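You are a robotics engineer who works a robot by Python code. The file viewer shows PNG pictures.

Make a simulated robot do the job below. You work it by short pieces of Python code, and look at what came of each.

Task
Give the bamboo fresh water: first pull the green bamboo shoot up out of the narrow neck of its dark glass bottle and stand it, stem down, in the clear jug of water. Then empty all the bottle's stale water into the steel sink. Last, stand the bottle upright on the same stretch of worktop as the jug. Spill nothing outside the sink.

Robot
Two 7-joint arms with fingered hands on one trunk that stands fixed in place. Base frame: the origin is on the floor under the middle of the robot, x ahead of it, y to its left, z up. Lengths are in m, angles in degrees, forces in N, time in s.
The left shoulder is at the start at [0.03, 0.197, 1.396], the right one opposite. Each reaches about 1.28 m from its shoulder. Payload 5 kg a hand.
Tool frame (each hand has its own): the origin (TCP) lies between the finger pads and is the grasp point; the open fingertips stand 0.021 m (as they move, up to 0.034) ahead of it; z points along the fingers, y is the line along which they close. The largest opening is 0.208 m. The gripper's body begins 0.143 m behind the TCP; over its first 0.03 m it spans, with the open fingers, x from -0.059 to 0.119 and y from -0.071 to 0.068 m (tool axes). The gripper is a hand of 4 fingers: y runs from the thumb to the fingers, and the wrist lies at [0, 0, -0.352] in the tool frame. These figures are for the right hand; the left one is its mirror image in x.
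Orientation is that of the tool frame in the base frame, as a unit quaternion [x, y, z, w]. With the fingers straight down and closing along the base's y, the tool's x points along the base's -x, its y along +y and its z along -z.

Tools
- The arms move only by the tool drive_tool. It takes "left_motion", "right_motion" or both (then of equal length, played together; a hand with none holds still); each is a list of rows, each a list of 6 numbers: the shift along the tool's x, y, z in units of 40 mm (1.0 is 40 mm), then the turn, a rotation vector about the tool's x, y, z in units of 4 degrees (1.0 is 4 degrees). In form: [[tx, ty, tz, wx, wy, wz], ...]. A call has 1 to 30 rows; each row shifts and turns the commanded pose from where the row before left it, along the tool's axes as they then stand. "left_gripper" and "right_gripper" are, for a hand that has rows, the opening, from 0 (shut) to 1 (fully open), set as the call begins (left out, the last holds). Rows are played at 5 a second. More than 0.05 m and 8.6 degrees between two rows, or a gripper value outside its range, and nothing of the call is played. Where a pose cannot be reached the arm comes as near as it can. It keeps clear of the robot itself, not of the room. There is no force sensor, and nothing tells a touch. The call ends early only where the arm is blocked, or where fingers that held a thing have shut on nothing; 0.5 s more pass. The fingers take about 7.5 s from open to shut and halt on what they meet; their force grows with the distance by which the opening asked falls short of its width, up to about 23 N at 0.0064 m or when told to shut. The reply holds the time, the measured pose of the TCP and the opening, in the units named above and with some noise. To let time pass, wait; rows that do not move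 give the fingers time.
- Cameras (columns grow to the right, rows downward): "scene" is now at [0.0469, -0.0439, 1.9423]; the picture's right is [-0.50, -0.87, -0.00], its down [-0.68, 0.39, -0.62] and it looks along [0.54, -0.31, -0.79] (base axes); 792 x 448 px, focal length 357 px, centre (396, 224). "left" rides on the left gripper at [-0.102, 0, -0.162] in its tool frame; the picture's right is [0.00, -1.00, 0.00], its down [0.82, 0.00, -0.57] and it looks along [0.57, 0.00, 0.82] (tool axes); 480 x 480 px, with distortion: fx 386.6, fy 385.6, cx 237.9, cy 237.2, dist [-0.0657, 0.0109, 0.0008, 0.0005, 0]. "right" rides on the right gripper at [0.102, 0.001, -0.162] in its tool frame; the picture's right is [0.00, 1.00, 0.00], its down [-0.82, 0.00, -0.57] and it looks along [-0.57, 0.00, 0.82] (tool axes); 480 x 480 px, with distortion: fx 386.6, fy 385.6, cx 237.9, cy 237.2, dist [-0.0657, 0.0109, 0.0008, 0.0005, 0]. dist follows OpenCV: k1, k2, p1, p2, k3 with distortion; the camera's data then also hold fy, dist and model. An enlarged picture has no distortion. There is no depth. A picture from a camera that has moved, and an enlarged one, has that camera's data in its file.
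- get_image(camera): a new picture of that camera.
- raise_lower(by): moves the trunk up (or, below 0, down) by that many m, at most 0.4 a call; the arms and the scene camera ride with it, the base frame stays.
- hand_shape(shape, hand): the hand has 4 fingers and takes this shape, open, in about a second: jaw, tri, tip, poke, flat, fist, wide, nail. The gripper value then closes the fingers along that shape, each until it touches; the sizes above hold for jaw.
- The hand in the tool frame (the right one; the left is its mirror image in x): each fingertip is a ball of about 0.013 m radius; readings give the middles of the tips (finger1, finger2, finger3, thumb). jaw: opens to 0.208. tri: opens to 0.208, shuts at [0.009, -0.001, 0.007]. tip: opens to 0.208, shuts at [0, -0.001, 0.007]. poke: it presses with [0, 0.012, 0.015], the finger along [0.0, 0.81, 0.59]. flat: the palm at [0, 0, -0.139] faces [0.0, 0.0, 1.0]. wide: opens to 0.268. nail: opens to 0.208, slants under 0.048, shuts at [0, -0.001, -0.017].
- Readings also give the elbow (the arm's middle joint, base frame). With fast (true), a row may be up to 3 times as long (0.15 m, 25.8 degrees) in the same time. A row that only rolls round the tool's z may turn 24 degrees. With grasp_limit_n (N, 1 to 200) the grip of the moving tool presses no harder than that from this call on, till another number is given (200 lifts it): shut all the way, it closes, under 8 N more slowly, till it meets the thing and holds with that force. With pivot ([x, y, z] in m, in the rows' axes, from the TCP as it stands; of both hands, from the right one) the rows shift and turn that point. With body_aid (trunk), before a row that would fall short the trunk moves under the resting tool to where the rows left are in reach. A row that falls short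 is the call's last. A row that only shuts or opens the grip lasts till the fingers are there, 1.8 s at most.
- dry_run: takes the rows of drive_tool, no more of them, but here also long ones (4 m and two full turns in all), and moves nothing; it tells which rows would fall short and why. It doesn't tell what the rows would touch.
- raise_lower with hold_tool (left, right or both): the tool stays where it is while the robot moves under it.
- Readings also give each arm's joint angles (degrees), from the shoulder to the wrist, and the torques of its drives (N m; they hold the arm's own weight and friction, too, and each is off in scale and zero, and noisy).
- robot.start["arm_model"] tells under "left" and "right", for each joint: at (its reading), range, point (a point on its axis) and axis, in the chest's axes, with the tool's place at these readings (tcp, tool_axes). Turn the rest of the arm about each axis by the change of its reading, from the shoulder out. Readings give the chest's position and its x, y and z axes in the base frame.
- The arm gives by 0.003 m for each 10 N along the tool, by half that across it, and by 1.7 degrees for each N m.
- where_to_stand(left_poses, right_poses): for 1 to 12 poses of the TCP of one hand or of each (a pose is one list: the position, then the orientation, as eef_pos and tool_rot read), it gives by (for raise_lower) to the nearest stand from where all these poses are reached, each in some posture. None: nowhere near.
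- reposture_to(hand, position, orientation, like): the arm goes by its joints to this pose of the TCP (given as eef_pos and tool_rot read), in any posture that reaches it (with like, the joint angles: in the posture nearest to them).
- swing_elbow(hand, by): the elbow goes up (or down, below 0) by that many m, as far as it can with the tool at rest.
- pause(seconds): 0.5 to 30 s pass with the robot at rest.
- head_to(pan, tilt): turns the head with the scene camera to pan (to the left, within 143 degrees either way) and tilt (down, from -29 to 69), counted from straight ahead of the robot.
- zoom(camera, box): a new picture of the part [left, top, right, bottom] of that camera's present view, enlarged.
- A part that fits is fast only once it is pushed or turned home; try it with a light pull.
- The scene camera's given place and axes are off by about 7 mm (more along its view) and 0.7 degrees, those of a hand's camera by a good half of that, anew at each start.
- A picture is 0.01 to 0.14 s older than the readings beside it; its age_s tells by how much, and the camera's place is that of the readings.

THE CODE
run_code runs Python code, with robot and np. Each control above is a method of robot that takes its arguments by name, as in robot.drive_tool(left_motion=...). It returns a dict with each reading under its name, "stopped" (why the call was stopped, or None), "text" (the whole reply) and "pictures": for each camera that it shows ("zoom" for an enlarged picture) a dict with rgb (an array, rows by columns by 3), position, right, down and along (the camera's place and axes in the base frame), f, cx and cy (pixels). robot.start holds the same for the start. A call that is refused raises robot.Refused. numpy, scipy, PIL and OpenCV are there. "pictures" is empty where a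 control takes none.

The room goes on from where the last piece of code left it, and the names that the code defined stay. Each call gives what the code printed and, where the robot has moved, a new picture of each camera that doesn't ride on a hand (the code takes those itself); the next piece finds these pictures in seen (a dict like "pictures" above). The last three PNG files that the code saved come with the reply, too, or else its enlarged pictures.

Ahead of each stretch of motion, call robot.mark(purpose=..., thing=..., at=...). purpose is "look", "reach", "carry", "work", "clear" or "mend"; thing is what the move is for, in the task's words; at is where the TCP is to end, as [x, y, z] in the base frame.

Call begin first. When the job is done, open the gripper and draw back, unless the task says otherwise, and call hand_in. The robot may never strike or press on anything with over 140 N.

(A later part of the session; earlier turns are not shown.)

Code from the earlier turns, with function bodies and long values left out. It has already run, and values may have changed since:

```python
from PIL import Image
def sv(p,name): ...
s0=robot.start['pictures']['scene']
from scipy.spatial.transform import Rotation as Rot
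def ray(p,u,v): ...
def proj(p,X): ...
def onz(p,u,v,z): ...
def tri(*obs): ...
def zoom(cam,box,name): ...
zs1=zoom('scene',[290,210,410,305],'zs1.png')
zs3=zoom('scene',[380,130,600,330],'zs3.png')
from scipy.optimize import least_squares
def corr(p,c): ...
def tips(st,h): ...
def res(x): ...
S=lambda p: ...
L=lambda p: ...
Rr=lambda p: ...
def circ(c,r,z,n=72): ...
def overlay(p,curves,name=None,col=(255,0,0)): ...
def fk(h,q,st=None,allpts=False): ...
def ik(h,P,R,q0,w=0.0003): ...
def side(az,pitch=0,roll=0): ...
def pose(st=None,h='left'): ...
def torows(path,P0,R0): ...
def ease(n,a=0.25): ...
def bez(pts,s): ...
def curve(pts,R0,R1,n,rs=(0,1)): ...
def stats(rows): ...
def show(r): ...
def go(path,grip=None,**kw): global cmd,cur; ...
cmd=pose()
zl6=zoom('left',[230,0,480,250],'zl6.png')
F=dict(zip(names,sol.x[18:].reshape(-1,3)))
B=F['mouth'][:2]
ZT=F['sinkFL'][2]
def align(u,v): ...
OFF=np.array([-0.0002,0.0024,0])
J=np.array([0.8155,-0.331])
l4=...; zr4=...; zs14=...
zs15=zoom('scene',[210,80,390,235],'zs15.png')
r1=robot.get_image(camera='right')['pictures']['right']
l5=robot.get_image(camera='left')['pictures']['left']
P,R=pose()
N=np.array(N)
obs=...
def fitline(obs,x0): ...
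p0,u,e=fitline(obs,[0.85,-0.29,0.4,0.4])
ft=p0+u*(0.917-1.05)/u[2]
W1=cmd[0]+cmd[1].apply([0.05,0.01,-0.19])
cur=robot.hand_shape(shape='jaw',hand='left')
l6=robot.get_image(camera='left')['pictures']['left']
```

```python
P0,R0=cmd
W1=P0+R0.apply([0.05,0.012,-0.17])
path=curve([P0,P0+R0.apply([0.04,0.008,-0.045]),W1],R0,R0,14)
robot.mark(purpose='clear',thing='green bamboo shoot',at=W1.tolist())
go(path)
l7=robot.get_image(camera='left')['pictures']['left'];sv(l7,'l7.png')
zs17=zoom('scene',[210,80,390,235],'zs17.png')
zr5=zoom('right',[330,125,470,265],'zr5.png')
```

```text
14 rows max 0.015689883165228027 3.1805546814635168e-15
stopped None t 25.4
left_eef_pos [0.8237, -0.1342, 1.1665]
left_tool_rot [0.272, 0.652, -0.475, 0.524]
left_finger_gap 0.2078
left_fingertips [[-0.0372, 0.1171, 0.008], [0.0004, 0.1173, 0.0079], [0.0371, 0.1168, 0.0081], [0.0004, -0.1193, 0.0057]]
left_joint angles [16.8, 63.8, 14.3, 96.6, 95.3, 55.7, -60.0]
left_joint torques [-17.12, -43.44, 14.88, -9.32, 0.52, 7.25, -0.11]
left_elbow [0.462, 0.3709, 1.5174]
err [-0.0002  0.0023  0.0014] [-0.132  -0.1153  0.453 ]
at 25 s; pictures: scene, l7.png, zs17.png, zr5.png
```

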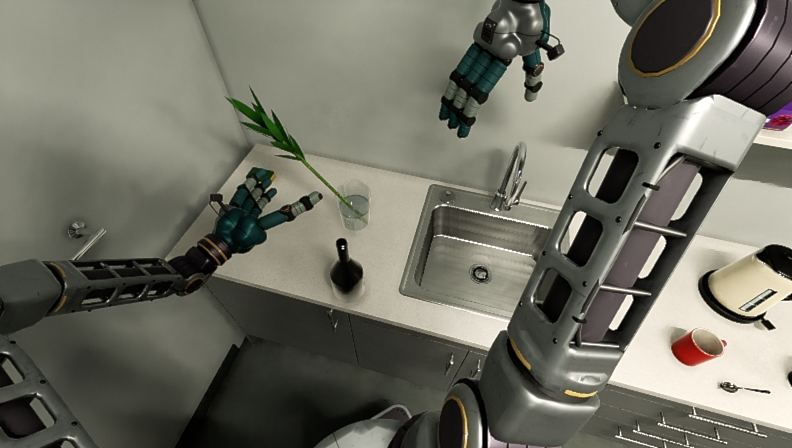

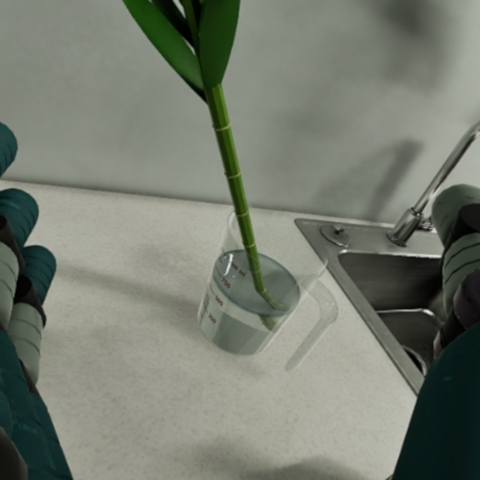

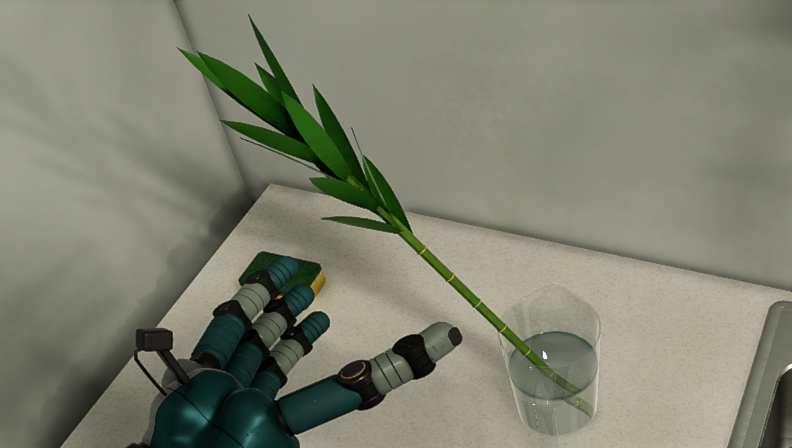

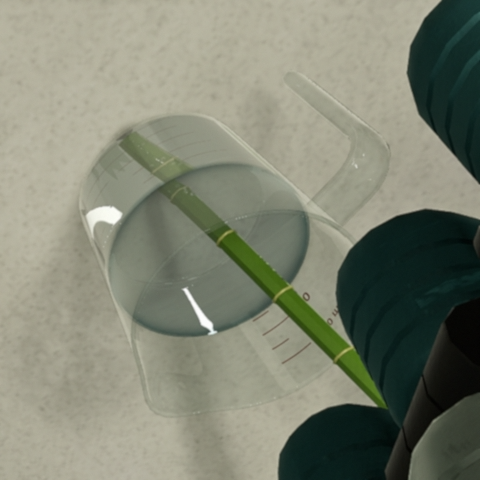

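```python
A_=onz(S(s0),165,260,ZT);B_=onz(S(zs1),315,445,ZT);ev=(A_-B_);ev/=np.linalg.norm(ev);nv=np.array([ev[1],-ev[0],0]);Z=np.array([0,0,1.])
en=lambda X:np.array([np.r_[X[:2],0]@ev,np.r_[X[:2],0]@nv]+list(X[2:]))
W=lambda e,n,z:e*ev+n*nv+z*Z
print(ev,nv,'edge',en(A_),en(B_),'bottle',en(B),'jug',en(J),'ftip',en(F['ftip']),'sinkFL',en(F['sinkFL']),'sinkBL',en(F['sinkBL']),'htip',en(F['htip']))
for n,uv in dict(L1=(228,315),L2=(262,190),B1=(300,166),B2=(525,218),F1=(245,357),F2=(445,406)).items(): print('basin',n,en(onz(S(zs3),*uv,ZT+0.003)))
print('basin right',en(onz(L(zl6),380,335,ZT+0.003)),en(onz(L(zl6),475,385,ZT+0.003)))
print('faucet top',en(tri((S(zs3),467,30),(L(zl6),290,28))[0]))
AZB=-82;PB=7;RB=side(AZB,PB)
BC=np.array([0,-0.001,0.006]);GB=np.r_[B,0.972]-RB.apply(BC)
ub=RB.inv().apply(Z);MT=BC+ub*(1.169-0.972)
def pourR(az,t):
    a=np.array([np.cos(np.radians(az)),np.sin(np.radians(az)),0]);return Rot.from_rotvec(-np.radians(t)*a)*side(az,PB)
ab=side(AZB).apply([0,0,1])
PREB=GB-0.11*ab+[0,0,0.015]
for AZP in [-115,-125,-135]:
    keys=[(np.array([0.68,0.02,1.08]),side(-74,4,-10)),(PREB,RB),(GB,RB),(GB+[0,0,0.07],RB)]
    for t,zm in [(45,1.19),(90,1.06),(120,1.01),(160,0.98)]:
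        R=pourR(AZP,t);keys.append((W(-0.06,0.75 if t>50 else 0.68,zm)-R.apply(MT),R))
    q=np.array(cur['left_joint angles'])
    for P,R in keys:
        q,e=ik('left',P,R,q);pts=fk('left',q,allpts=True)[2];print(P,q.round(0),round(e,4),pts[3],pts[5])
    print(robot.dry_run(left_motion=torows(keys,*cmd))['text'])
```

```text
[0.7008 0.7134 0.    ] [ 0.7134 -0.7008  0.    ] edge [0.8934 0.4807 0.9083] [0.2954 0.4807 0.9083] bottle [0.2643 0.5432] jug [0.3353 0.8137] ftip [-0.1597  0.8367  1.1152] sinkFL [0.1045 0.5708 0.9083] sinkBL [0.1044 1.0743 0.9084] htip [0.3126 0.7244 0.9347]
basin L1 [0.076  0.6655 0.9113]
basin L2 [0.0757 0.9141 0.9113]
basin B1 [0.0237 0.9839 0.9113]
basin B2 [-0.3514  0.9744  0.9113]
basin F1 [0.0369 0.6048 0.9113]
basin F2 [-0.246   0.6058  0.9113]
basin right [-0.3794  0.919   0.9113] [-0.3798  0.774   0.9113]
faucet top [-0.1589  0.9474  1.2667]
[0.68 0.02 1.08] [ 27.  61.   3. 102.  75.  67. -68.] 0.0 [0.4238 0.4494 1.5084] [0.5831 0.3577 1.1045]
[ 0.5576 -0.0772  0.9877] [ 25.  70.   4. 109.  74.  60. -91.] 0.0001 [0.4512 0.4247 1.4421] [0.5089 0.269  1.0306]
[ 0.5729 -0.1861  0.9727] [ 20.  77.   9. 106.  82.  54. -94.] 0.0 [0.48   0.3663 1.406 ] [0.5242 0.1601 1.0156]
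[ 0.5729 -0.1861  1.0427] [ 19.  69.  11. 112.  84.  52. -93.] 0.0 [0.4703 0.3759 1.4695] [0.5242 0.1601 1.0856]
[ 0.3204 -0.4556  1.0505] [-15.  83.  11.  99.  73.  56. -33.] 0.0003 [0.4923 0.0833 1.4573] [ 0.4956 -0.1515  1.0808]
[ 0.3176 -0.48    1.059 ] [-18.  86.   9.  93.  74.  64.  14.] 0.0002 [0.4833 0.0456 1.4398] [ 0.5042 -0.1813  1.059 ]
[ 0.341  -0.4909  1.1073] [-20.  84.   9.  92.  77.  68.  46.] 0.0001 [0.4797 0.0428 1.4613] [ 0.5223 -0.1898  1.0858]
[ 0.4338 -0.5342  1.1641] [-22.  84.   9.  81.  80.  72.  96.] 0.0002 [0.4735 0.0287 1.4681] [ 0.5948 -0.2235  1.1238]
every row is in reach
left fingertips at the last pose, as now bent (base frame): [[0.34, -0.502, 1.09], [0.331, -0.493, 1.124], [0.321, -0.484, 1.159], [0.533, -0.585, 1.206]]
[0.68 0.02 1.08] [ 27.  61.   3. 102.  75.  67. -68.] 0.0 [0.4238 0.4494 1.5084] [0.5831 0.3577 1.1045]
[ 0.5576 -0.0772  0.9877] [ 25.  70.   4. 109.  74.  60. -91.] 0.0001 [0.4512 0.4247 1.4421] [0.5089 0.269  1.0306]
[ 0.5729 -0.1861  0.9727] [ 20.  77.   9. 106.  82.  54. -94.] 0.0 [0.48   0.3663 1.406 ] [0.5242 0.1601 1.0156]
[ 0.5729 -0.1861  1.0427] [ 19.  69.  11. 112.  84.  52. -93.] 0.0 [0.4703 0.3759 1.4695] [0.5242 0.1601 1.0856]
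[ 0.3334 -0.4353  1.0505] [-20.  84.   5.  89.  64.  68. -22.] 0.0003 [0.4807 0.0462 1.4625] [ 0.5586 -0.1662  1.0808]
[ 0.3356 -0.4509  1.059 ] [-23.  87.   2.  83.  67.  77.  24.] 0.0001 [0.4706 0.0125 1.4412] [ 0.5712 -0.1891  1.059 ]
[ 0.3568 -0.4657  1.1073] [-25.  86.   1.  82.  71.  81.  56.] 0.0001 [0.4653 0.0056 1.4592] [ 0.5876 -0.2006  1.0858]
[ 0.4407 -0.5245  1.1641] [-27.  88.   1.  68.  76.  85. 106.] 0.0002 [ 0.4577 -0.014   1.4473] [ 0.6531 -0.2465  1.1238]
every row is in reach
left fingertips at the last pose, as now bent (base frame): [[0.354, -0.477, 1.09], [0.346, -0.466, 1.124], [0.338, -0.455, 1.159], [0.529, -0.592, 1.206]]
[0.68 0.02 1.08] [ 27.  61.   3. 102.  75.  67. -68.] 0.0 [0.4238 0.4494 1.5084] [0.5831 0.3577 1.1045]
[ 0.5576 -0.0772  0.9877] [ 25.  70.   4. 109.  74.  60. -91.] 0.0001 [0.4512 0.4247 1.4421] [0.5089 0.269  1.0306]
[ 0.5729 -0.1861  0.9727] [ 20.  77.   9. 106.  82.  54. -94.] 0.0 [0.48   0.3663 1.406 ] [0.5242 0.1601 1.0156]
[ 0.5729 -0.1861  1.0427] [ 19.  69.  11. 112.  84.  52. -93.] 0.0 [0.4703 0.3759 1.4695] [0.5242 0.1601 1.0856]
[ 0.3496 -0.4175  1.0505] [-24.  87.   0.  77.  57.  81. -15.] 0.0004 [0.47   0.0124 1.4459] [ 0.6182 -0.1916  1.0808]
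[ 0.3584 -0.4254  1.059 ] [-26.  91.  -4.  70.  61.  90.  31.] 0.0001 [ 0.4598 -0.015   1.4174] [ 0.6359 -0.2085  1.059 ]
[ 0.3767 -0.4436  1.1073] [-28.  90.  -5.  68.  66.  94.  64.] 0.0001 [ 0.4544 -0.0239  1.4309] [ 0.6501 -0.2226  1.0858]
[ 0.4491 -0.516   1.1641] [-29.  95.  -3.  50.  73.  97. 117.] 0.0003 [ 0.4439 -0.0454  1.3944] [ 0.7066 -0.2792  1.1238]
every row is in reach
left fingertips at the last pose, as now bent (base frame): [[0.372, -0.454, 1.09], [0.366, -0.442, 1.124], [0.36, -0.43, 1.159], [0.524, -0.598, 1.206]]
at 25 s; pictures: scene
```

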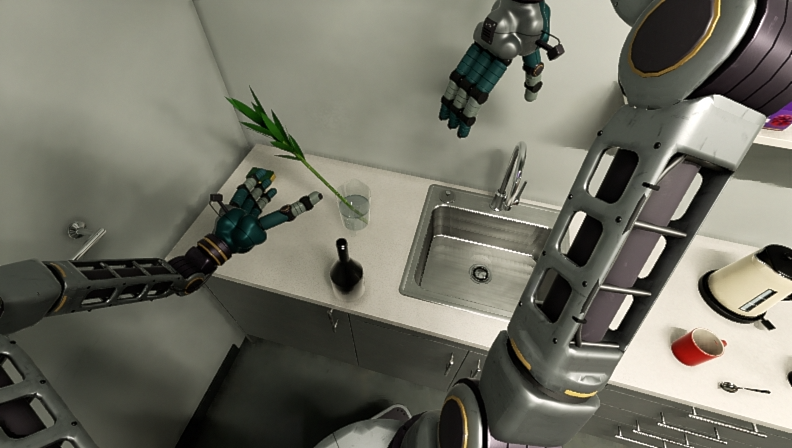

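```python
path=curve([cmd[0],[0.77,0.03,1.15],[0.55,0.04,1.01],PREB-OFF],cmd[1],RB,16,rs=(0,0.8))
hp=np.array([[0,-0.135,0.02],[0,-0.1,0.02],[0,-0.07,0.02],[0.052,0.13,0.02],[0.052,0.07,0.02],[0.063,0.07,-0.13],[0.063,-0.07,-0.13]])
for P,R in path:
    X=P+R.apply(hp);print(P,(np.linalg.norm(X[:,:2]-B,axis=1).min()-0.049).round(3),(X[:,2].min()-ZT).round(3))
t=robot.dry_run(left_motion=torows(path,*cmd))['text'];print(t)
ok=min(np.linalg.norm((P+R.apply(hp))[:,:2]-B,axis=1).min() for P,R in path)>0.08
if 'every row' in t and ok:
    robot.mark(purpose='reach',thing='dark glass bottle',at=GB.tolist())
    go(path,0.68,grasp_limit_n=200)
    l8=robot.get_image(camera='left')['pictures']['left']
    cv=[circ(B,0.015,F['mouth'][2]),circ(B,0.015,1.085),circ(B,0.049,1.018),circ(B,0.049,0.972),circ(B,0.049,ZT)]
    overlay(L(l8),cv,'l8.png')
    zs18=zoom('scene',[260,215,400,330],'zs18.png');overlay(S(zs18),cv+[tips(cur,'left')],'zs18.png')
```

```text
[ 0.8219 -0.1306  1.1645] 0.093 0.164
[ 0.8153 -0.1142  1.1622] 0.085 0.163
[ 0.8031 -0.0912  1.1571] 0.074 0.161
[ 0.7854 -0.0667  1.1485] 0.066 0.156
[ 0.7643 -0.0454  1.1374] 0.063 0.149
[ 0.7409 -0.028   1.1242] 0.066 0.139
[ 0.7159 -0.0146  1.1094] 0.074 0.128
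[ 0.6898 -0.0053  1.0933] 0.085 0.116
[ 0.6632 -0.0002  1.0762] 0.098 0.102
[0.6367 0.0004 1.0583] 0.107 0.088
[ 0.6109 -0.0043  1.0399] 0.11 0.074
[ 0.5872 -0.0155  1.0217] 0.107 0.059
[ 0.5686 -0.0343  1.0051] 0.098 0.043
[ 0.5594 -0.0565  0.994 ] 0.084 0.032
[ 0.5576 -0.0735  0.989 ] 0.072 0.027
[ 0.5578 -0.0796  0.9877] 0.067 0.025
every row is in reach
left fingertips at the last pose, as now bent (base frame): [[0.676, -0.073, 1.024], [0.676, -0.069, 0.987], [0.675, -0.064, 0.951], [0.441, -0.1, 0.986]]
16 rows max 0.03200917286407806 2.6524257738192567
stopped None t 29.0
left_eef_pos [0.5579, -0.0789, 0.9876]
left_tool_rot [0.492, 0.565, -0.433, 0.501]
left_finger_gap 0.1392
left_fingertips [[-0.0372, 0.0833, 0.0082], [0.0001, 0.0832, 0.0094], [0.0369, 0.0831, 0.0085], [0.0001, -0.086, 0.0066]]
left_joint angles [26.3, 70.1, 4.6, 109.4, 73.4, 59.3, -91.5]
left_joint torques [-11.62, -35.93, 10.76, 3.62, -0.28, 7.22, -0.16]
left_elbow [0.4458, 0.4287, 1.4418]
err [ 0.0001  0.0007 -0.0001] [-0.1139  0.0554  0.1993]
at 29 s; pictures: scene, l8.png, zs18.png
```

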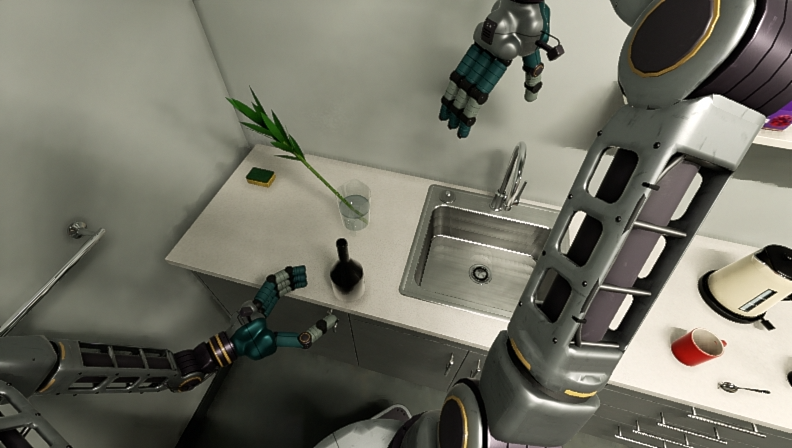

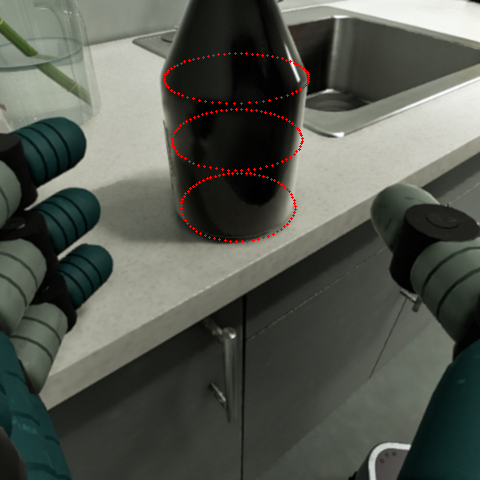

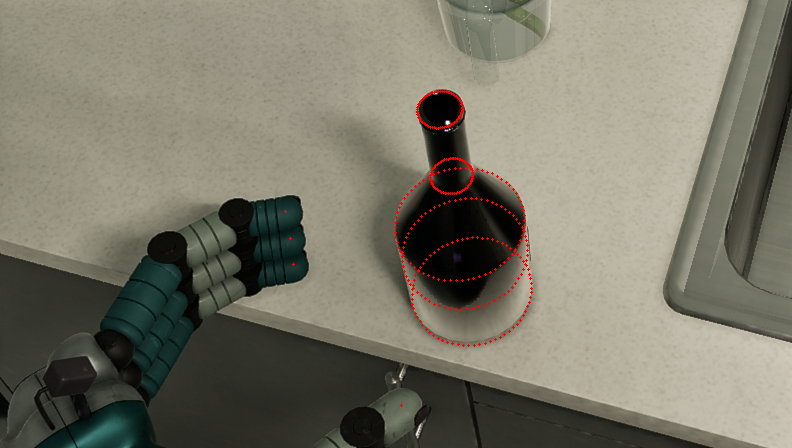

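```python
GC=GB+RB.apply([0,0.0015,0])-[0,0.0004,0]
robot.mark(purpose='reach',thing='dark glass bottle',at=GC.tolist())
go(curve([cmd[0],GC],cmd[1],RB,7),0.57)
l9=robot.get_image(camera='left')['pictures']['left'];overlay(L(l9),cv+[tips(cur,'left')],'l9.png')
zs19=zoom('scene',[285,225,405,320],'zs19.png');overlay(S(zs19),cv+[tips(cur,'left')],'zs19.png')
P,R=pose();print(R.inv().apply(np.r_[B,0.972]-P))
```

```text
7 rows max 0.01874302378622473 1.1017764609091712e-14
stopped None t 31.0
left_eef_pos [0.576, -0.1859, 0.9726]
left_tool_rot [0.492, 0.565, -0.433, 0.502]
left_finger_gap 0.1188
left_fingertips [[-0.037, 0.0714, 0.0079], [0.0007, 0.0716, 0.0086], [0.0365, 0.0724, 0.0084], [0.0002, -0.075, 0.0061]]
left_joint angles [20.8, 76.6, 10.1, 106.1, 81.4, 53.2, -94.6]
left_joint torques [-12.52, -36.04, 14.66, 4.17, -0.45, 6.93, -0.07]
left_elbow [0.4768, 0.3724, 1.4045]
err [ 0.0016  0.0004 -0.0001] [-0.1701 -0.0093  0.249 ]
[-0.0001 -0.0041  0.0057]
at 31 s; pictures: scene, l9.png, zs19.png
```

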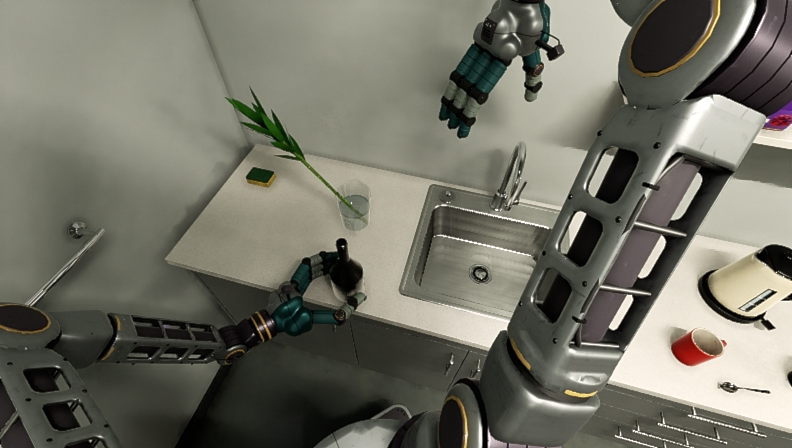

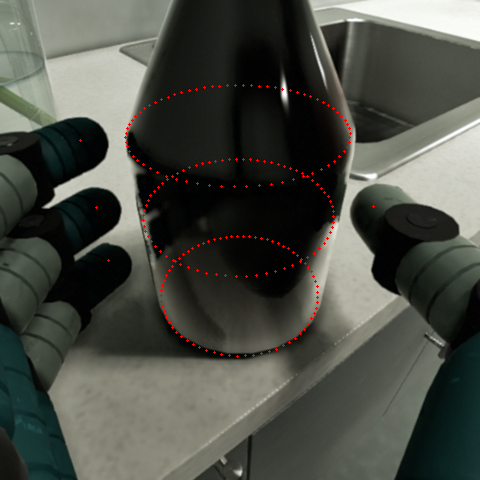

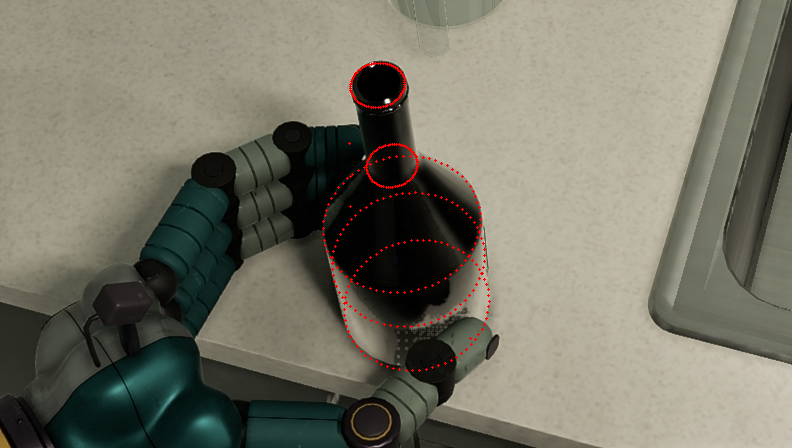

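```python
GC=cmd[0]+RB.apply([0.001,-0.0012,-0.0005])
robot.mark(purpose='reach',thing='dark glass bottle',at=GC.tolist())
go([(GC,RB)]*6,0.0)
l10=robot.get_image(camera='left')['pictures']['left'];overlay(L(l10),cv+[tips(cur,'left')],'l10.png')
zs20=zoom('scene',[285,225,405,320],'zs20.png');overlay(S(zs20),cv+[tips(cur,'left')],'zs20.png')
P,R=pose();print(R.inv().apply(np.r_[B,0.972]-P));stG=cur
```

```text
6 rows max 0.0016401219466856526 4.4979835663949435e-15
stopped None t 32.7
left_eef_pos [0.5741, -0.1825, 0.97]
left_tool_rot [0.493, 0.565, -0.434, 0.5]
left_finger_gap 0.0926
left_fingertips [[-0.0367, 0.0584, 0.0082], [0.0005, 0.0583, 0.0085], [0.0368, 0.0584, 0.008], [-0.0005, -0.0621, 0.0059]]
left_joint angles [20.9, 76.5, 10.0, 106.3, 81.3, 53.2, -94.8]
left_joint torques [-13.96, -36.77, 14.11, 2.01, -0.41, 7.11, -0.29]
left_elbow [0.4773, 0.3731, 1.4077]
err [ 0.001   0.0033 -0.0018] [0.0645 0.1137 0.1568]
[-0.0032 -0.0026  0.009 ]
at 33 s; pictures: scene, l10.png, zs20.png
```

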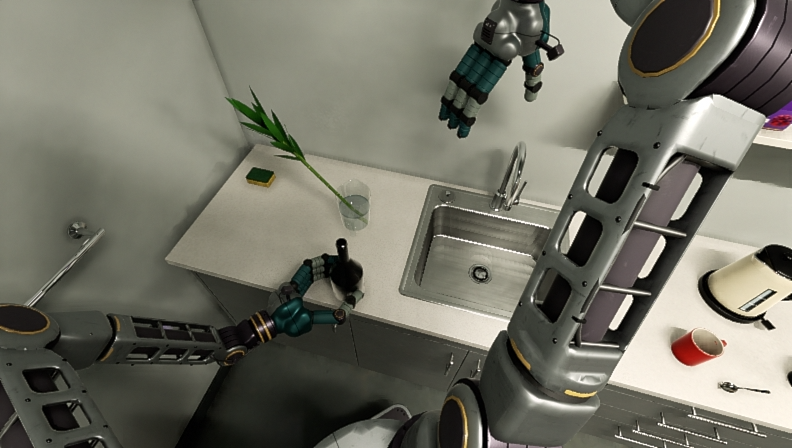

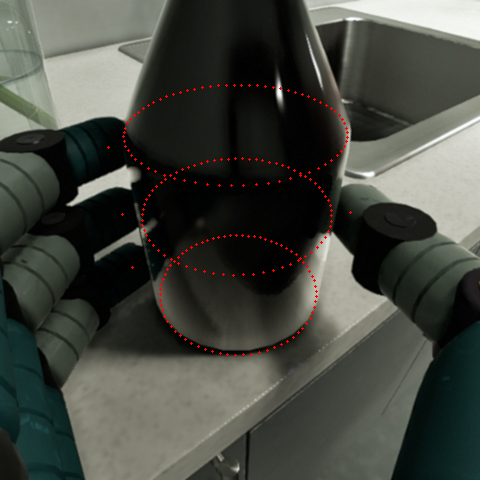

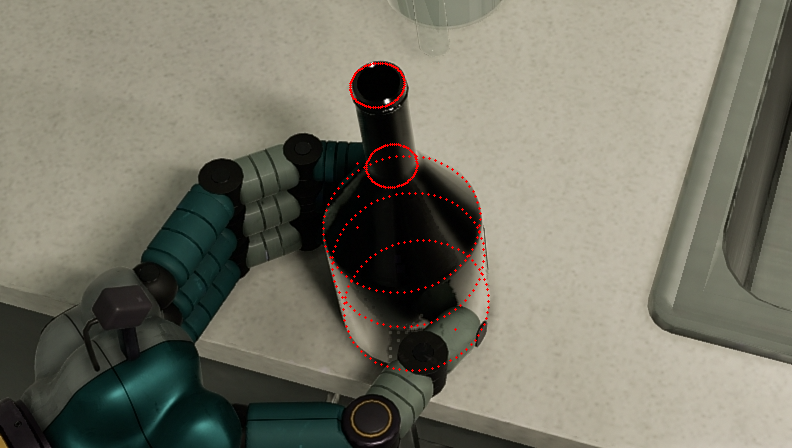

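```python
AZP=-120
MT=np.array([0,-0.002,0.007])+ub*(1.169-0.971)
Rp0=pourR(AZP,35);Pp0=W(-0.088,0.68,1.21)-Rp0.apply(MT);print(Pp0,en(Pp0))
robot.mark(purpose='carry',thing='dark glass bottle',at=Pp0.tolist())
go(curve([GC,GC+[0,0,0.035]],RB,RB,4))
l11=robot.get_image(camera='left')['pictures']['left']
Image.fromarray(np.hstack([l10['rgb'],l11['rgb']])).save('l11.png')
```

```text
[ 0.3304 -0.4776  1.0474] [-0.1092  0.5704  1.0474]
4 rows max 0.010251262658470874 0.0
stopped None t 34.0
left_eef_pos [0.5734, -0.1841, 1.0051]
left_tool_rot [0.494, 0.564, -0.433, 0.5]
left_finger_gap 0.0922
left_fingertips [[-0.0365, 0.0579, 0.0084], [-0.0001, 0.0592, 0.0089], [0.037, 0.0584, 0.0082], [0.0006, -0.0633, 0.0064]]
left_joint angles [20.5, 72.7, 11.2, 109.8, 82.2, 52.2, -94.2]
left_joint torques [-13.99, -37.99, 17.68, 5.69, -0.8, 11.18, -0.14]
left_elbow [0.4713, 0.3759, 1.4384]
err [ 0.0003  0.0017 -0.0017] [0.1069 0.1626 0.3353]
at 34 s; pictures: scene, l11.png
```

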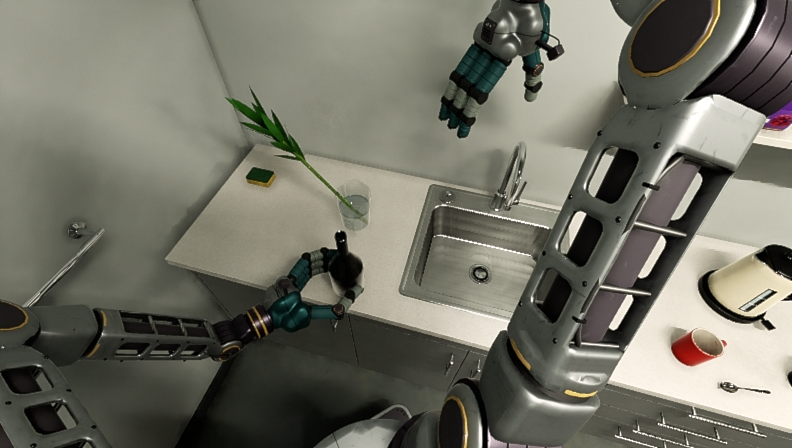

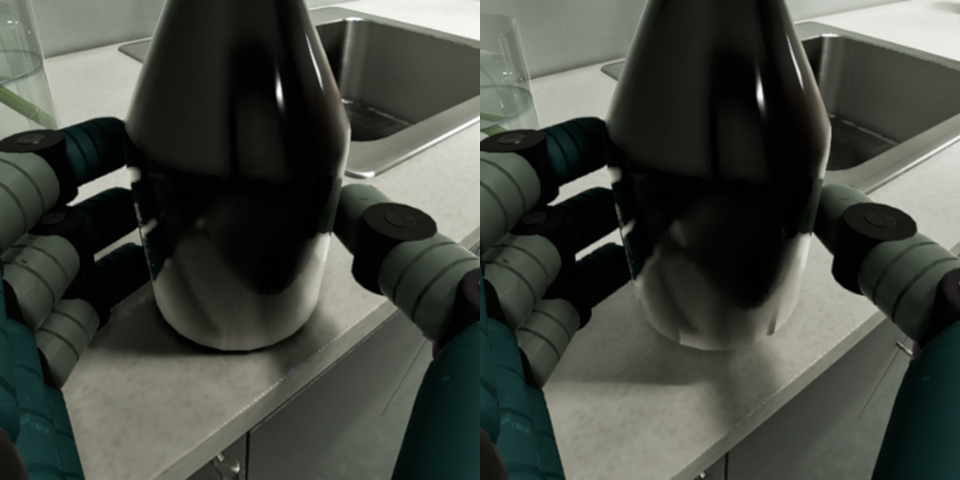

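```python
from scipy.interpolate import PchipInterpolator as PC
fn=PC([0,25,60,90,120,165],[0.60,0.685,0.745,0.755,0.755,0.755])
fz=PC([0,25,90,100,120,165],[1.06,1.06,1.06,1.062,1.088,1.175])
def pourpose(t):
    R=pourR(AZP,t);m=W(-0.065-0.25*(0.755-float(fn(t))),float(fn(t)),0);P=m-R.apply(MT);P[2]=float(fz(t));return P,R
Pe,Re=pourpose(25)
base=curve([cmd[0],W(0.2,0.535,1.06),W(0.02,0.59,1.06),Pe],RB,side(AZP,PB),18)
ts=np.r_[np.zeros(10),[1,3,6,9.5,13,17,21,25]]
path=[]
for (P,R),t in zip(base,ts):
    a_=R.apply([0,0,1]);path.append((P,pourR(np.degrees(np.arctan2(a_[1],a_[0])),t)))
path+=[pourpose(t) for t in [29,33,37,41,45,49,53,56.5,59.5,62,64,65]]
for P,R in path[::2]:print(en(P),en(P+R.apply(MT)),en(P+R.apply([0.05,0.11,-0.06])))
t=robot.dry_run(left_motion=torows(path,*cmd))['text'];print(t)
if 'every row' in t:
    robot.mark(purpose='carry',thing='dark glass bottle',at=path[-1][0].tolist())
    go(path)
    def look(tag):
        l=robot.get_image(camera='left')['pictures']['left'];sv(l,'l_%s.png'%tag)
        z=zoom('scene',[385,170,585,340],'s_%s.png'%tag)
        P,R=pose();print('mouth',en(P+R.apply(MT)),proj(S(z),P+R.apply(MT)));return l,z
    look('p65')
```

```text
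[0.2655 0.5389 1.0095] [0.2596 0.5432 1.2066] [0.3926 0.5548 0.9671]
[0.2369 0.5403 1.025 ] [0.2308 0.5442 1.2221] [0.3629 0.5634 0.9826]
[0.1898 0.5472 1.0399] [0.1834 0.5505 1.237 ] [0.3133 0.5812 0.9976]
[0.1401 0.557  1.0491] [0.1335 0.5598 1.2462] [0.2601 0.6019 1.0068]
[0.0901 0.5679 1.0546] [0.0832 0.5701 1.2518] [0.2056 0.6234 1.0123]
[0.0399 0.579  1.0578] [0.0345 0.5836 1.255 ] [0.1496 0.644  1.0136]
[-0.0104  0.5897  1.0594] [-0.0095  0.6095  1.2557] [0.0913 0.6603 1.0058]
[-0.0595  0.5989  1.0599] [-0.0529  0.6414  1.2525] [0.0334 0.6712 0.994 ]
[-0.0917  0.6038  1.06  ] [-0.0807  0.672   1.2448] [-0.0057  0.6714  0.9811]
[-0.0969  0.6017  1.06  ] [-0.0802  0.6942  1.2334] [-0.0144  0.6585  0.9697]
[-0.0983  0.5968  1.06  ] [-0.0758  0.7119  1.2187] [-0.0192  0.6408  0.96  ]
[-0.0997  0.5919  1.06  ] [-0.0719  0.7272  1.2008] [-0.0242  0.6218  0.9523]
[-0.1014  0.5859  1.06  ] [-0.069   0.7389  1.1802] [-0.0297  0.6008  0.9467]
[-0.1031  0.5795  1.06  ] [-0.0676  0.7447  1.1618] [-0.0347  0.5818  0.9437]
[-0.1044  0.5747  1.06  ] [-0.067   0.7471  1.1482] [-0.0382  0.5681  0.9426]
every row is in reach
left fingertips at the last pose, as now bent (base frame): [[0.379, -0.513, 1.022], [0.353, -0.494, 1.005], [0.326, -0.473, 0.99], [0.309, -0.466, 1.116]]
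30 rows max 0.025748905018938097 4.459668735337473
stopped None t 40.4
left_eef_pos [0.3358, -0.4747, 1.0591]
left_tool_rot [-0.37, -0.623, 0.686, 0.069]
left_finger_gap 0.0921
left_fingertips [[-0.0371, 0.0592, 0.0089], [0.0002, 0.0599, 0.0092], [0.0371, 0.0596, 0.0094], [-0.0005, -0.0627, 0.0064]]
left_joint angles [-19.2, 84.6, 8.5, 89.8, 67.4, 65.2, -4.0]
left_joint torques [-12.04, -45.9, 16.98, -5.46, 2.48, 10.25, -0.14]
left_elbow [0.4798, 0.0461, 1.4556]
err [-0.0002  0.002  -0.0009] [0.1384 0.0459 0.1313]
mouth [-0.0658  0.746   1.1446] [367.0669 126.0136]
at 40 s; pictures: scene, l_p65.png, s_p65.png
```

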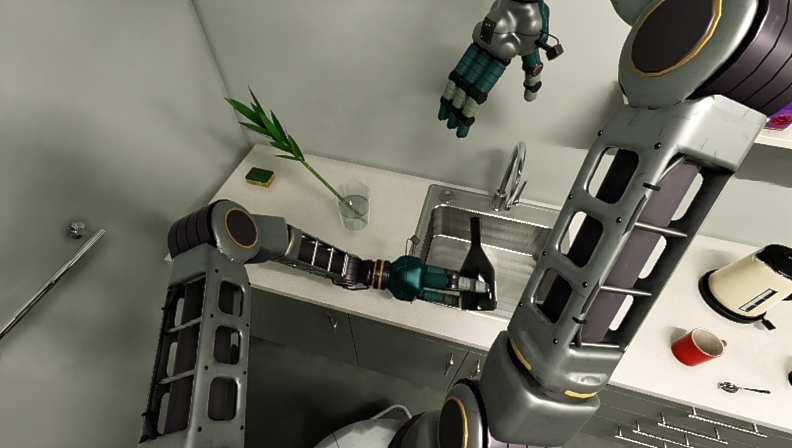

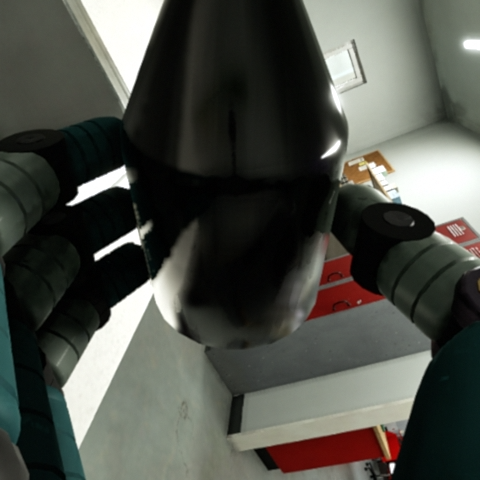

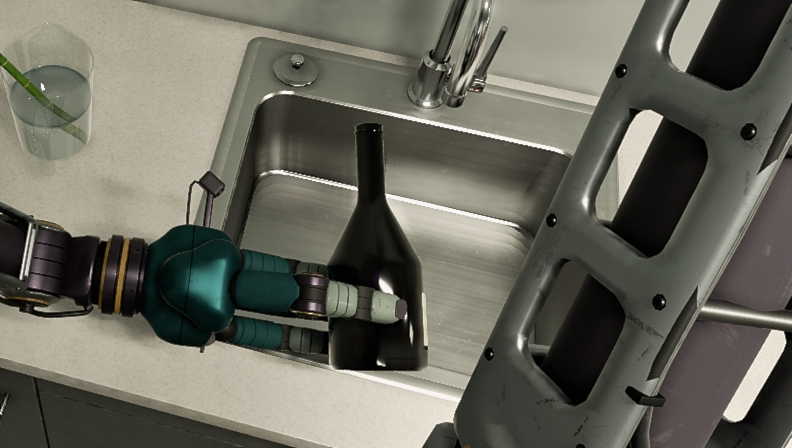

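```python
path=[pourpose(65+s*28) for s in ease(18,0.15)]
robot.mark(purpose='work',thing="bottle's stale water",at=pourpose(160)[0].tolist())
go(path);look('p93');
```

```text
18 rows max 0.00146584376098247 1.7399764235164437
stopped None t 44.5
left_eef_pos [0.3269, -0.4678, 1.0591]
left_tool_rot [0.21, 0.675, -0.664, -0.242]
left_finger_gap 0.0921
left_fingertips [[-0.0371, 0.0592, 0.0089], [0.0002, 0.0599, 0.0092], [0.0371, 0.0596, 0.0094], [-0.0005, -0.0627, 0.0064]]
left_joint angles [-20.4, 86.0, 6.1, 89.4, 69.7, 69.9, 21.6]
left_joint torques [-11.71, -45.59, 16.27, -5.65, 1.97, 10.73, -0.02]
left_elbow [0.4773, 0.0354, 1.4491]
err [ 0.001   0.0031 -0.0011] [-0.3959  0.2963  0.2335]
mouth [-0.0631  0.7537  1.0517] [350.3133 170.0897]
at 45 s; pictures: scene, l_p93.png, s_p93.png
```

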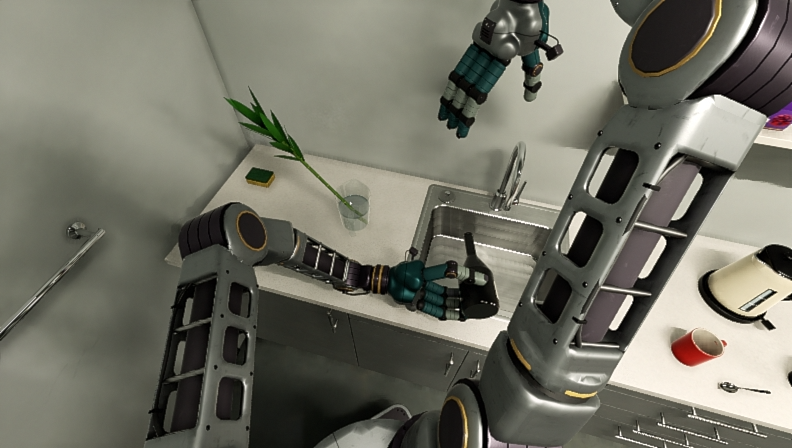

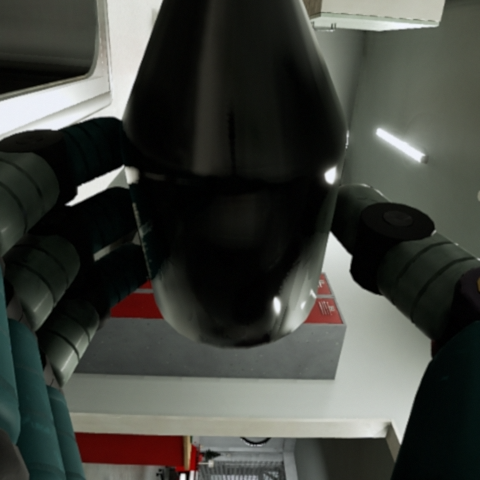

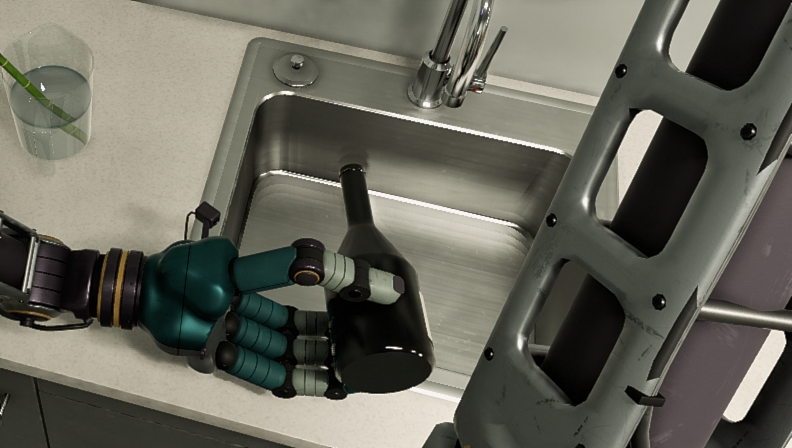

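```python
path=[pourpose(93+s*20) for s in ease(14,0.15)]
robot.mark(purpose='work',thing="bottle's stale water",at=pourpose(160)[0].tolist())
go(path)
rr=zoom('right',[170,0,410,200],'r_p113.png')
look('p113');
```

```text
14 rows max 0.003020649701524092 1.5958355350950304
stopped None t 48.4
left_eef_pos [0.3392, -0.4757, 1.0754]
left_tool_rot [0.084, 0.686, -0.628, -0.358]
left_finger_gap 0.0921
left_fingertips [[-0.0371, 0.0592, 0.0089], [0.0002, 0.0599, 0.0092], [0.0371, 0.0596, 0.0094], [-0.0005, -0.0627, 0.0064]]
left_joint angles [-21.7, 86.3, 5.0, 87.4, 71.9, 73.6, 42.2]
left_joint torques [-11.42, -46.18, 14.84, -6.33, 2.25, 9.82, 0.07]
left_elbow [0.4755, 0.0227, 1.45]
err [ 0.0005  0.0026 -0.0013] [-0.2289  0.1406  0.1313]
mouth [-0.0632  0.7538  1.0007] [343.1831 194.3044]
at 50 s; pictures: scene, r_p113.png, l_p113.png, s_p113.png
```

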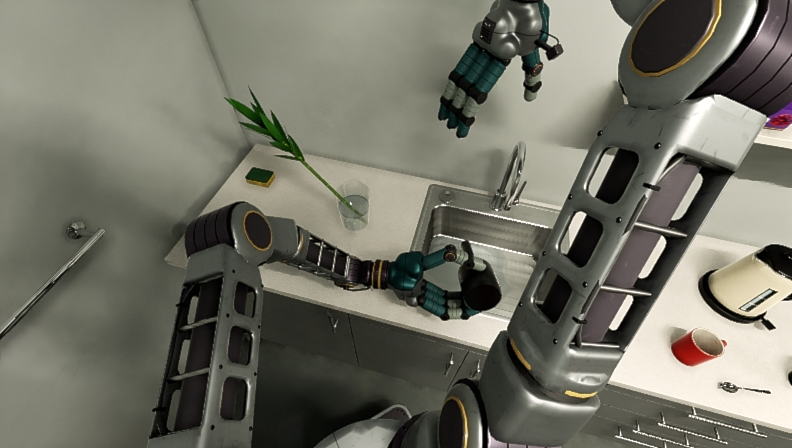

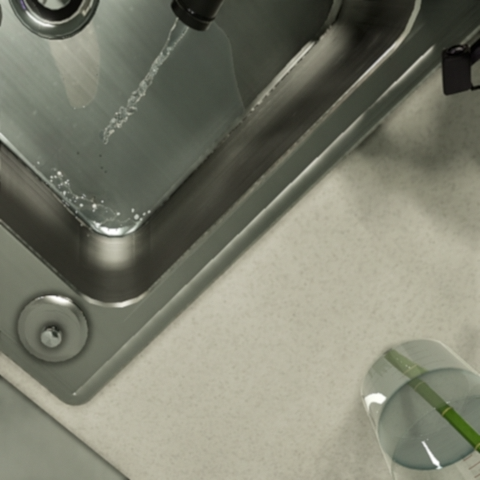

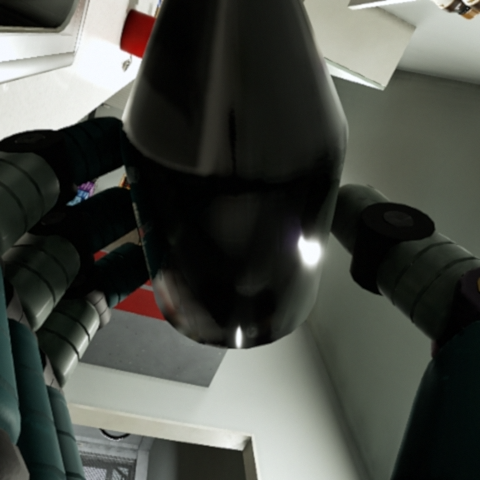

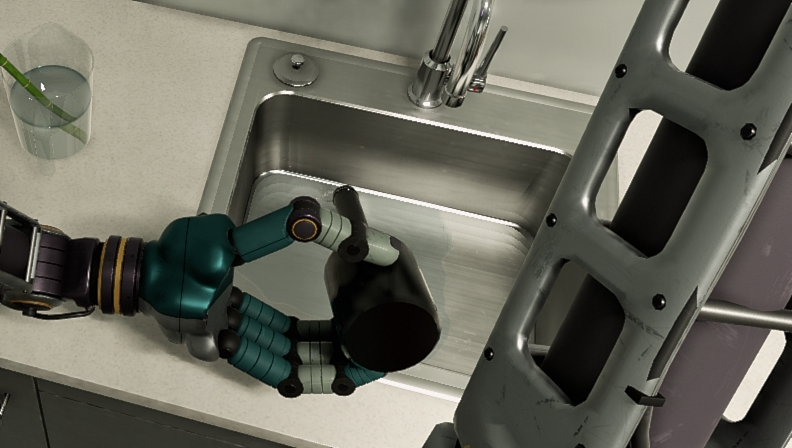

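```python
path=[pourpose(113+s*47) for s in ease(24,0.2)]
robot.mark(purpose='work',thing="bottle's stale water",at=pourpose(160)[0].tolist())
go(path)
rr=zoom('right',[170,0,330,130],'r_p160.png')
look('p160');
```

```text
24 rows max 0.008522764161354142 2.288172473545169
stopped None t 55.2
left_eef_pos [0.4368, -0.5321, 1.1621]
left_tool_rot [-0.214, 0.632, -0.467, -0.579]
left_finger_gap 0.092
left_fingertips [[-0.0371, 0.0592, 0.0089], [0.0002, 0.0599, 0.0092], [0.0371, 0.0596, 0.0094], [-0.0005, -0.0627, 0.0064]]
left_joint angles [-24.8, 84.4, 4.5, 76.4, 77.7, 78.3, 100.2]
left_joint torques [-12.23, -49.36, 14.69, -14.16, 3.2, 8.7, 0.28]
left_elbow [0.4645, 0.0041, 1.4659]
err [ 0.0003  0.0027 -0.0013] [-0.1246 -0.3383  0.0437]
mouth [-0.0617  0.7532  0.9776] [338.6635 205.1915]
at 55 s; pictures: scene, r_p160.png, l_p160.png, s_p160.png
```

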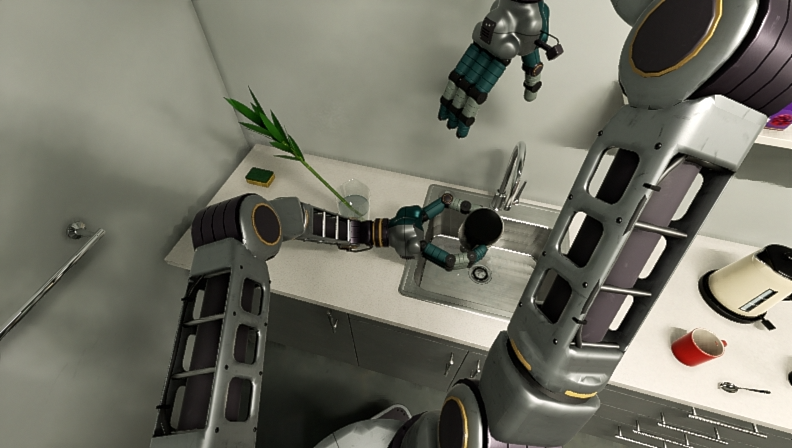

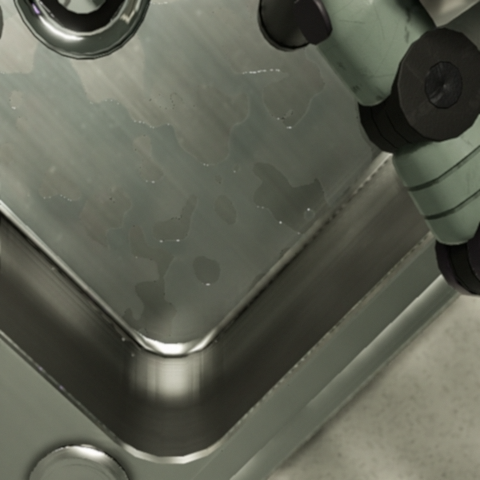

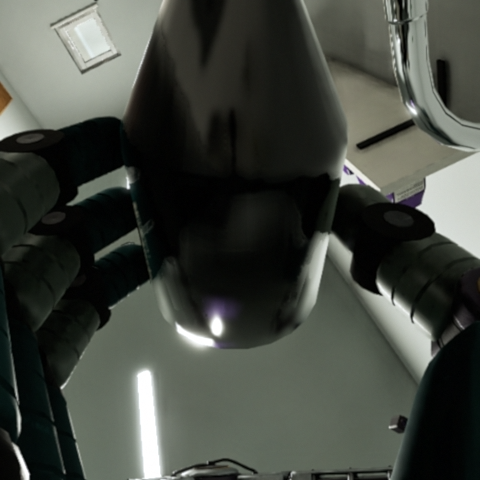

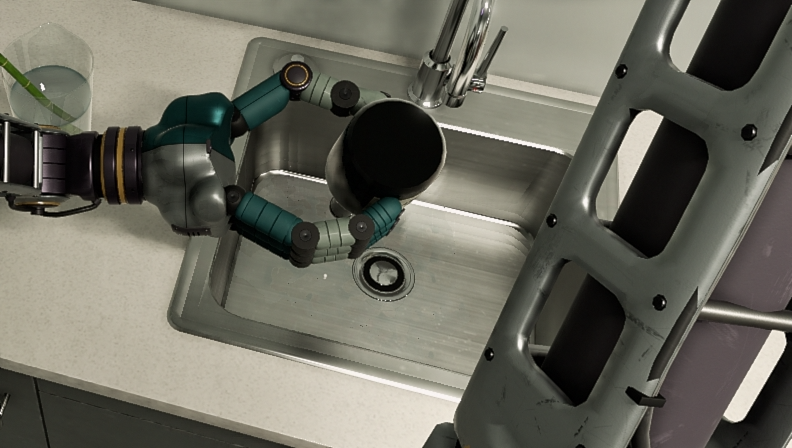

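```python
cur=robot.pause(seconds=2.5);show(cur)
rr=zoom('right',[200,0,300,100],'r_p160b.png')
zz=zoom('scene',[430,225,530,305],'s_p160b.png')
```

```text
stopped None t 57.7
left_eef_pos [0.4368, -0.5342, 1.1621]
left_tool_rot [-0.213, 0.632, -0.469, -0.579]
left_finger_gap 0.092
left_fingertips [[-0.0371, 0.0592, 0.0089], [0.0002, 0.0599, 0.0092], [0.0371, 0.0596, 0.0094], [-0.0005, -0.0627, 0.0064]]
left_joint angles [-24.7, 84.5, 4.6, 76.4, 77.8, 78.2, 100.1]
left_joint torques [-14.06, -50.14, 15.0, -13.27, 3.08, 8.52, 0.38]
left_elbow [0.4645, 0.0041, 1.4659]
at 58 s; pictures: scene, r_p160b.png, s_p160b.png
```

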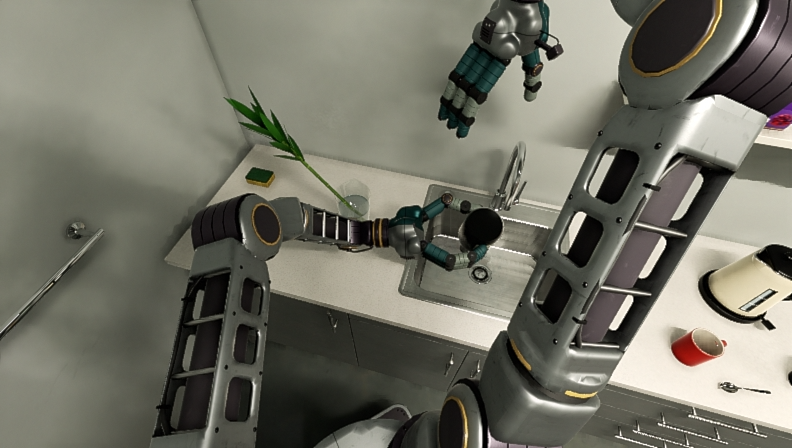

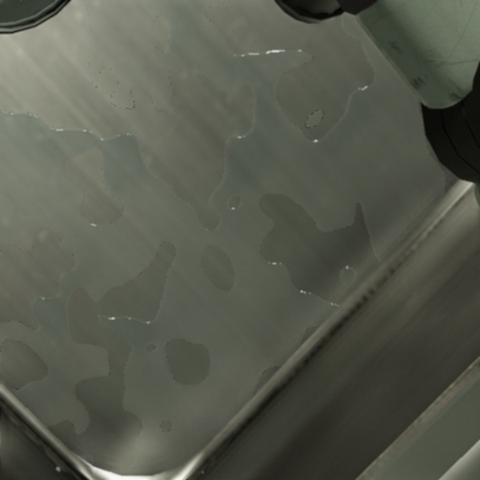

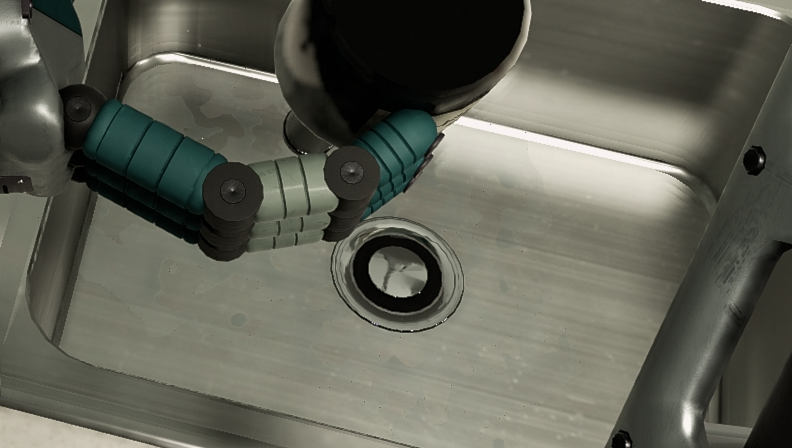

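```python
GP=GC+0.02*nv-0.004*ev
robot.mark(purpose='carry',thing='dark glass bottle',at=GP.tolist())
tt=[158,153,146,138,130,122,114,106,98,90,82,74,66,58,50,42]
path1=[pourpose(t) for t in tt]
Ps=path1[-1][0]
base=curve([Ps,W(0.05,0.59,1.065),GP+[0,0,0.085],GP+[0,0,0.012]],side(AZP,PB),RB,14)
ts=[34,27,20,14,9,5,2]+[0]*7
for (P,R),t in zip(base,ts):
    a_=R.apply([0,0,1]);path1.append((P,pourR(np.degrees(np.arctan2(a_[1],a_[0])),t)))
rows=torows(path1,*cmd);stats(rows)
for P,R in path1[14::2]:print(en(P),en(P+R.apply(MT)),en(P+R.apply([0.05,0.11,-0.06])))
t=robot.dry_run(left_motion=rows)['text'];print(t)
if 'every row' in t:
    go(path1)
    l12=robot.get_image(camera='left')['pictures']['left']
    Image.fromarray(np.hstack([l10['rgb'],l12['rgb']])).save('l12.png')
```

```text
30 rows max 0.034232145757677336 8.033699969993815
[-0.1007  0.5883  1.06  ] [-0.07    0.735   1.1883] [-0.0276  0.609   0.9485]
[-0.0916  0.5936  1.0602] [-0.0698  0.7002  1.2248] [-0.0105  0.6415  0.9636]
[-0.0395  0.5911  1.0612] [-0.0233  0.655   1.2471] [0.0529 0.6518 0.9838]
[0.0288 0.5861 1.0602] [0.0356 0.615  1.2552] [0.1335 0.6474 1.0012]
[0.0968 0.5796 1.0561] [0.0937 0.5875 1.2532] [0.2114 0.6338 1.0099]
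[0.1642 0.5721 1.0469] [0.1576 0.575  1.244 ] [0.2853 0.6139 1.0046]
[0.2291 0.564  1.0272] [0.2229 0.5677 1.2244] [0.3542 0.5916 0.9849]
[0.2642 0.5592 0.9914] [0.2584 0.5634 1.1885] [0.3913 0.5758 0.949 ]
every row is in reach
left fingertips at the last pose, as now bent (base frame): [[0.645, -0.206, 1.02], [0.646, -0.201, 0.983], [0.644, -0.197, 0.946], [0.525, -0.215, 0.983]]
30 rows max 0.034232145757677336 8.033699969993815
stopped None t 64.8
left_eef_pos [0.5854, -0.2013, 0.9845]
left_tool_rot [0.495, 0.563, -0.435, 0.499]
left_finger_gap 0.0921
left_fingertips [[-0.0371, 0.0592, 0.0089], [0.0002, 0.0599, 0.0092], [0.0371, 0.0596, 0.0094], [-0.0005, -0.0627, 0.0064]]
left_joint angles [18.7, 75.9, 10.5, 105.8, 82.7, 52.8, -93.5]
left_joint torques [-13.95, -38.62, 17.06, 2.7, -0.29, 9.87, -0.09]
left_elbow [0.4801, 0.3594, 1.4168]
err [0.0008 0.0014 0.0007] [0.3998 0.1072 0.2919]
at 65 s; pictures: scene, l12.png
```

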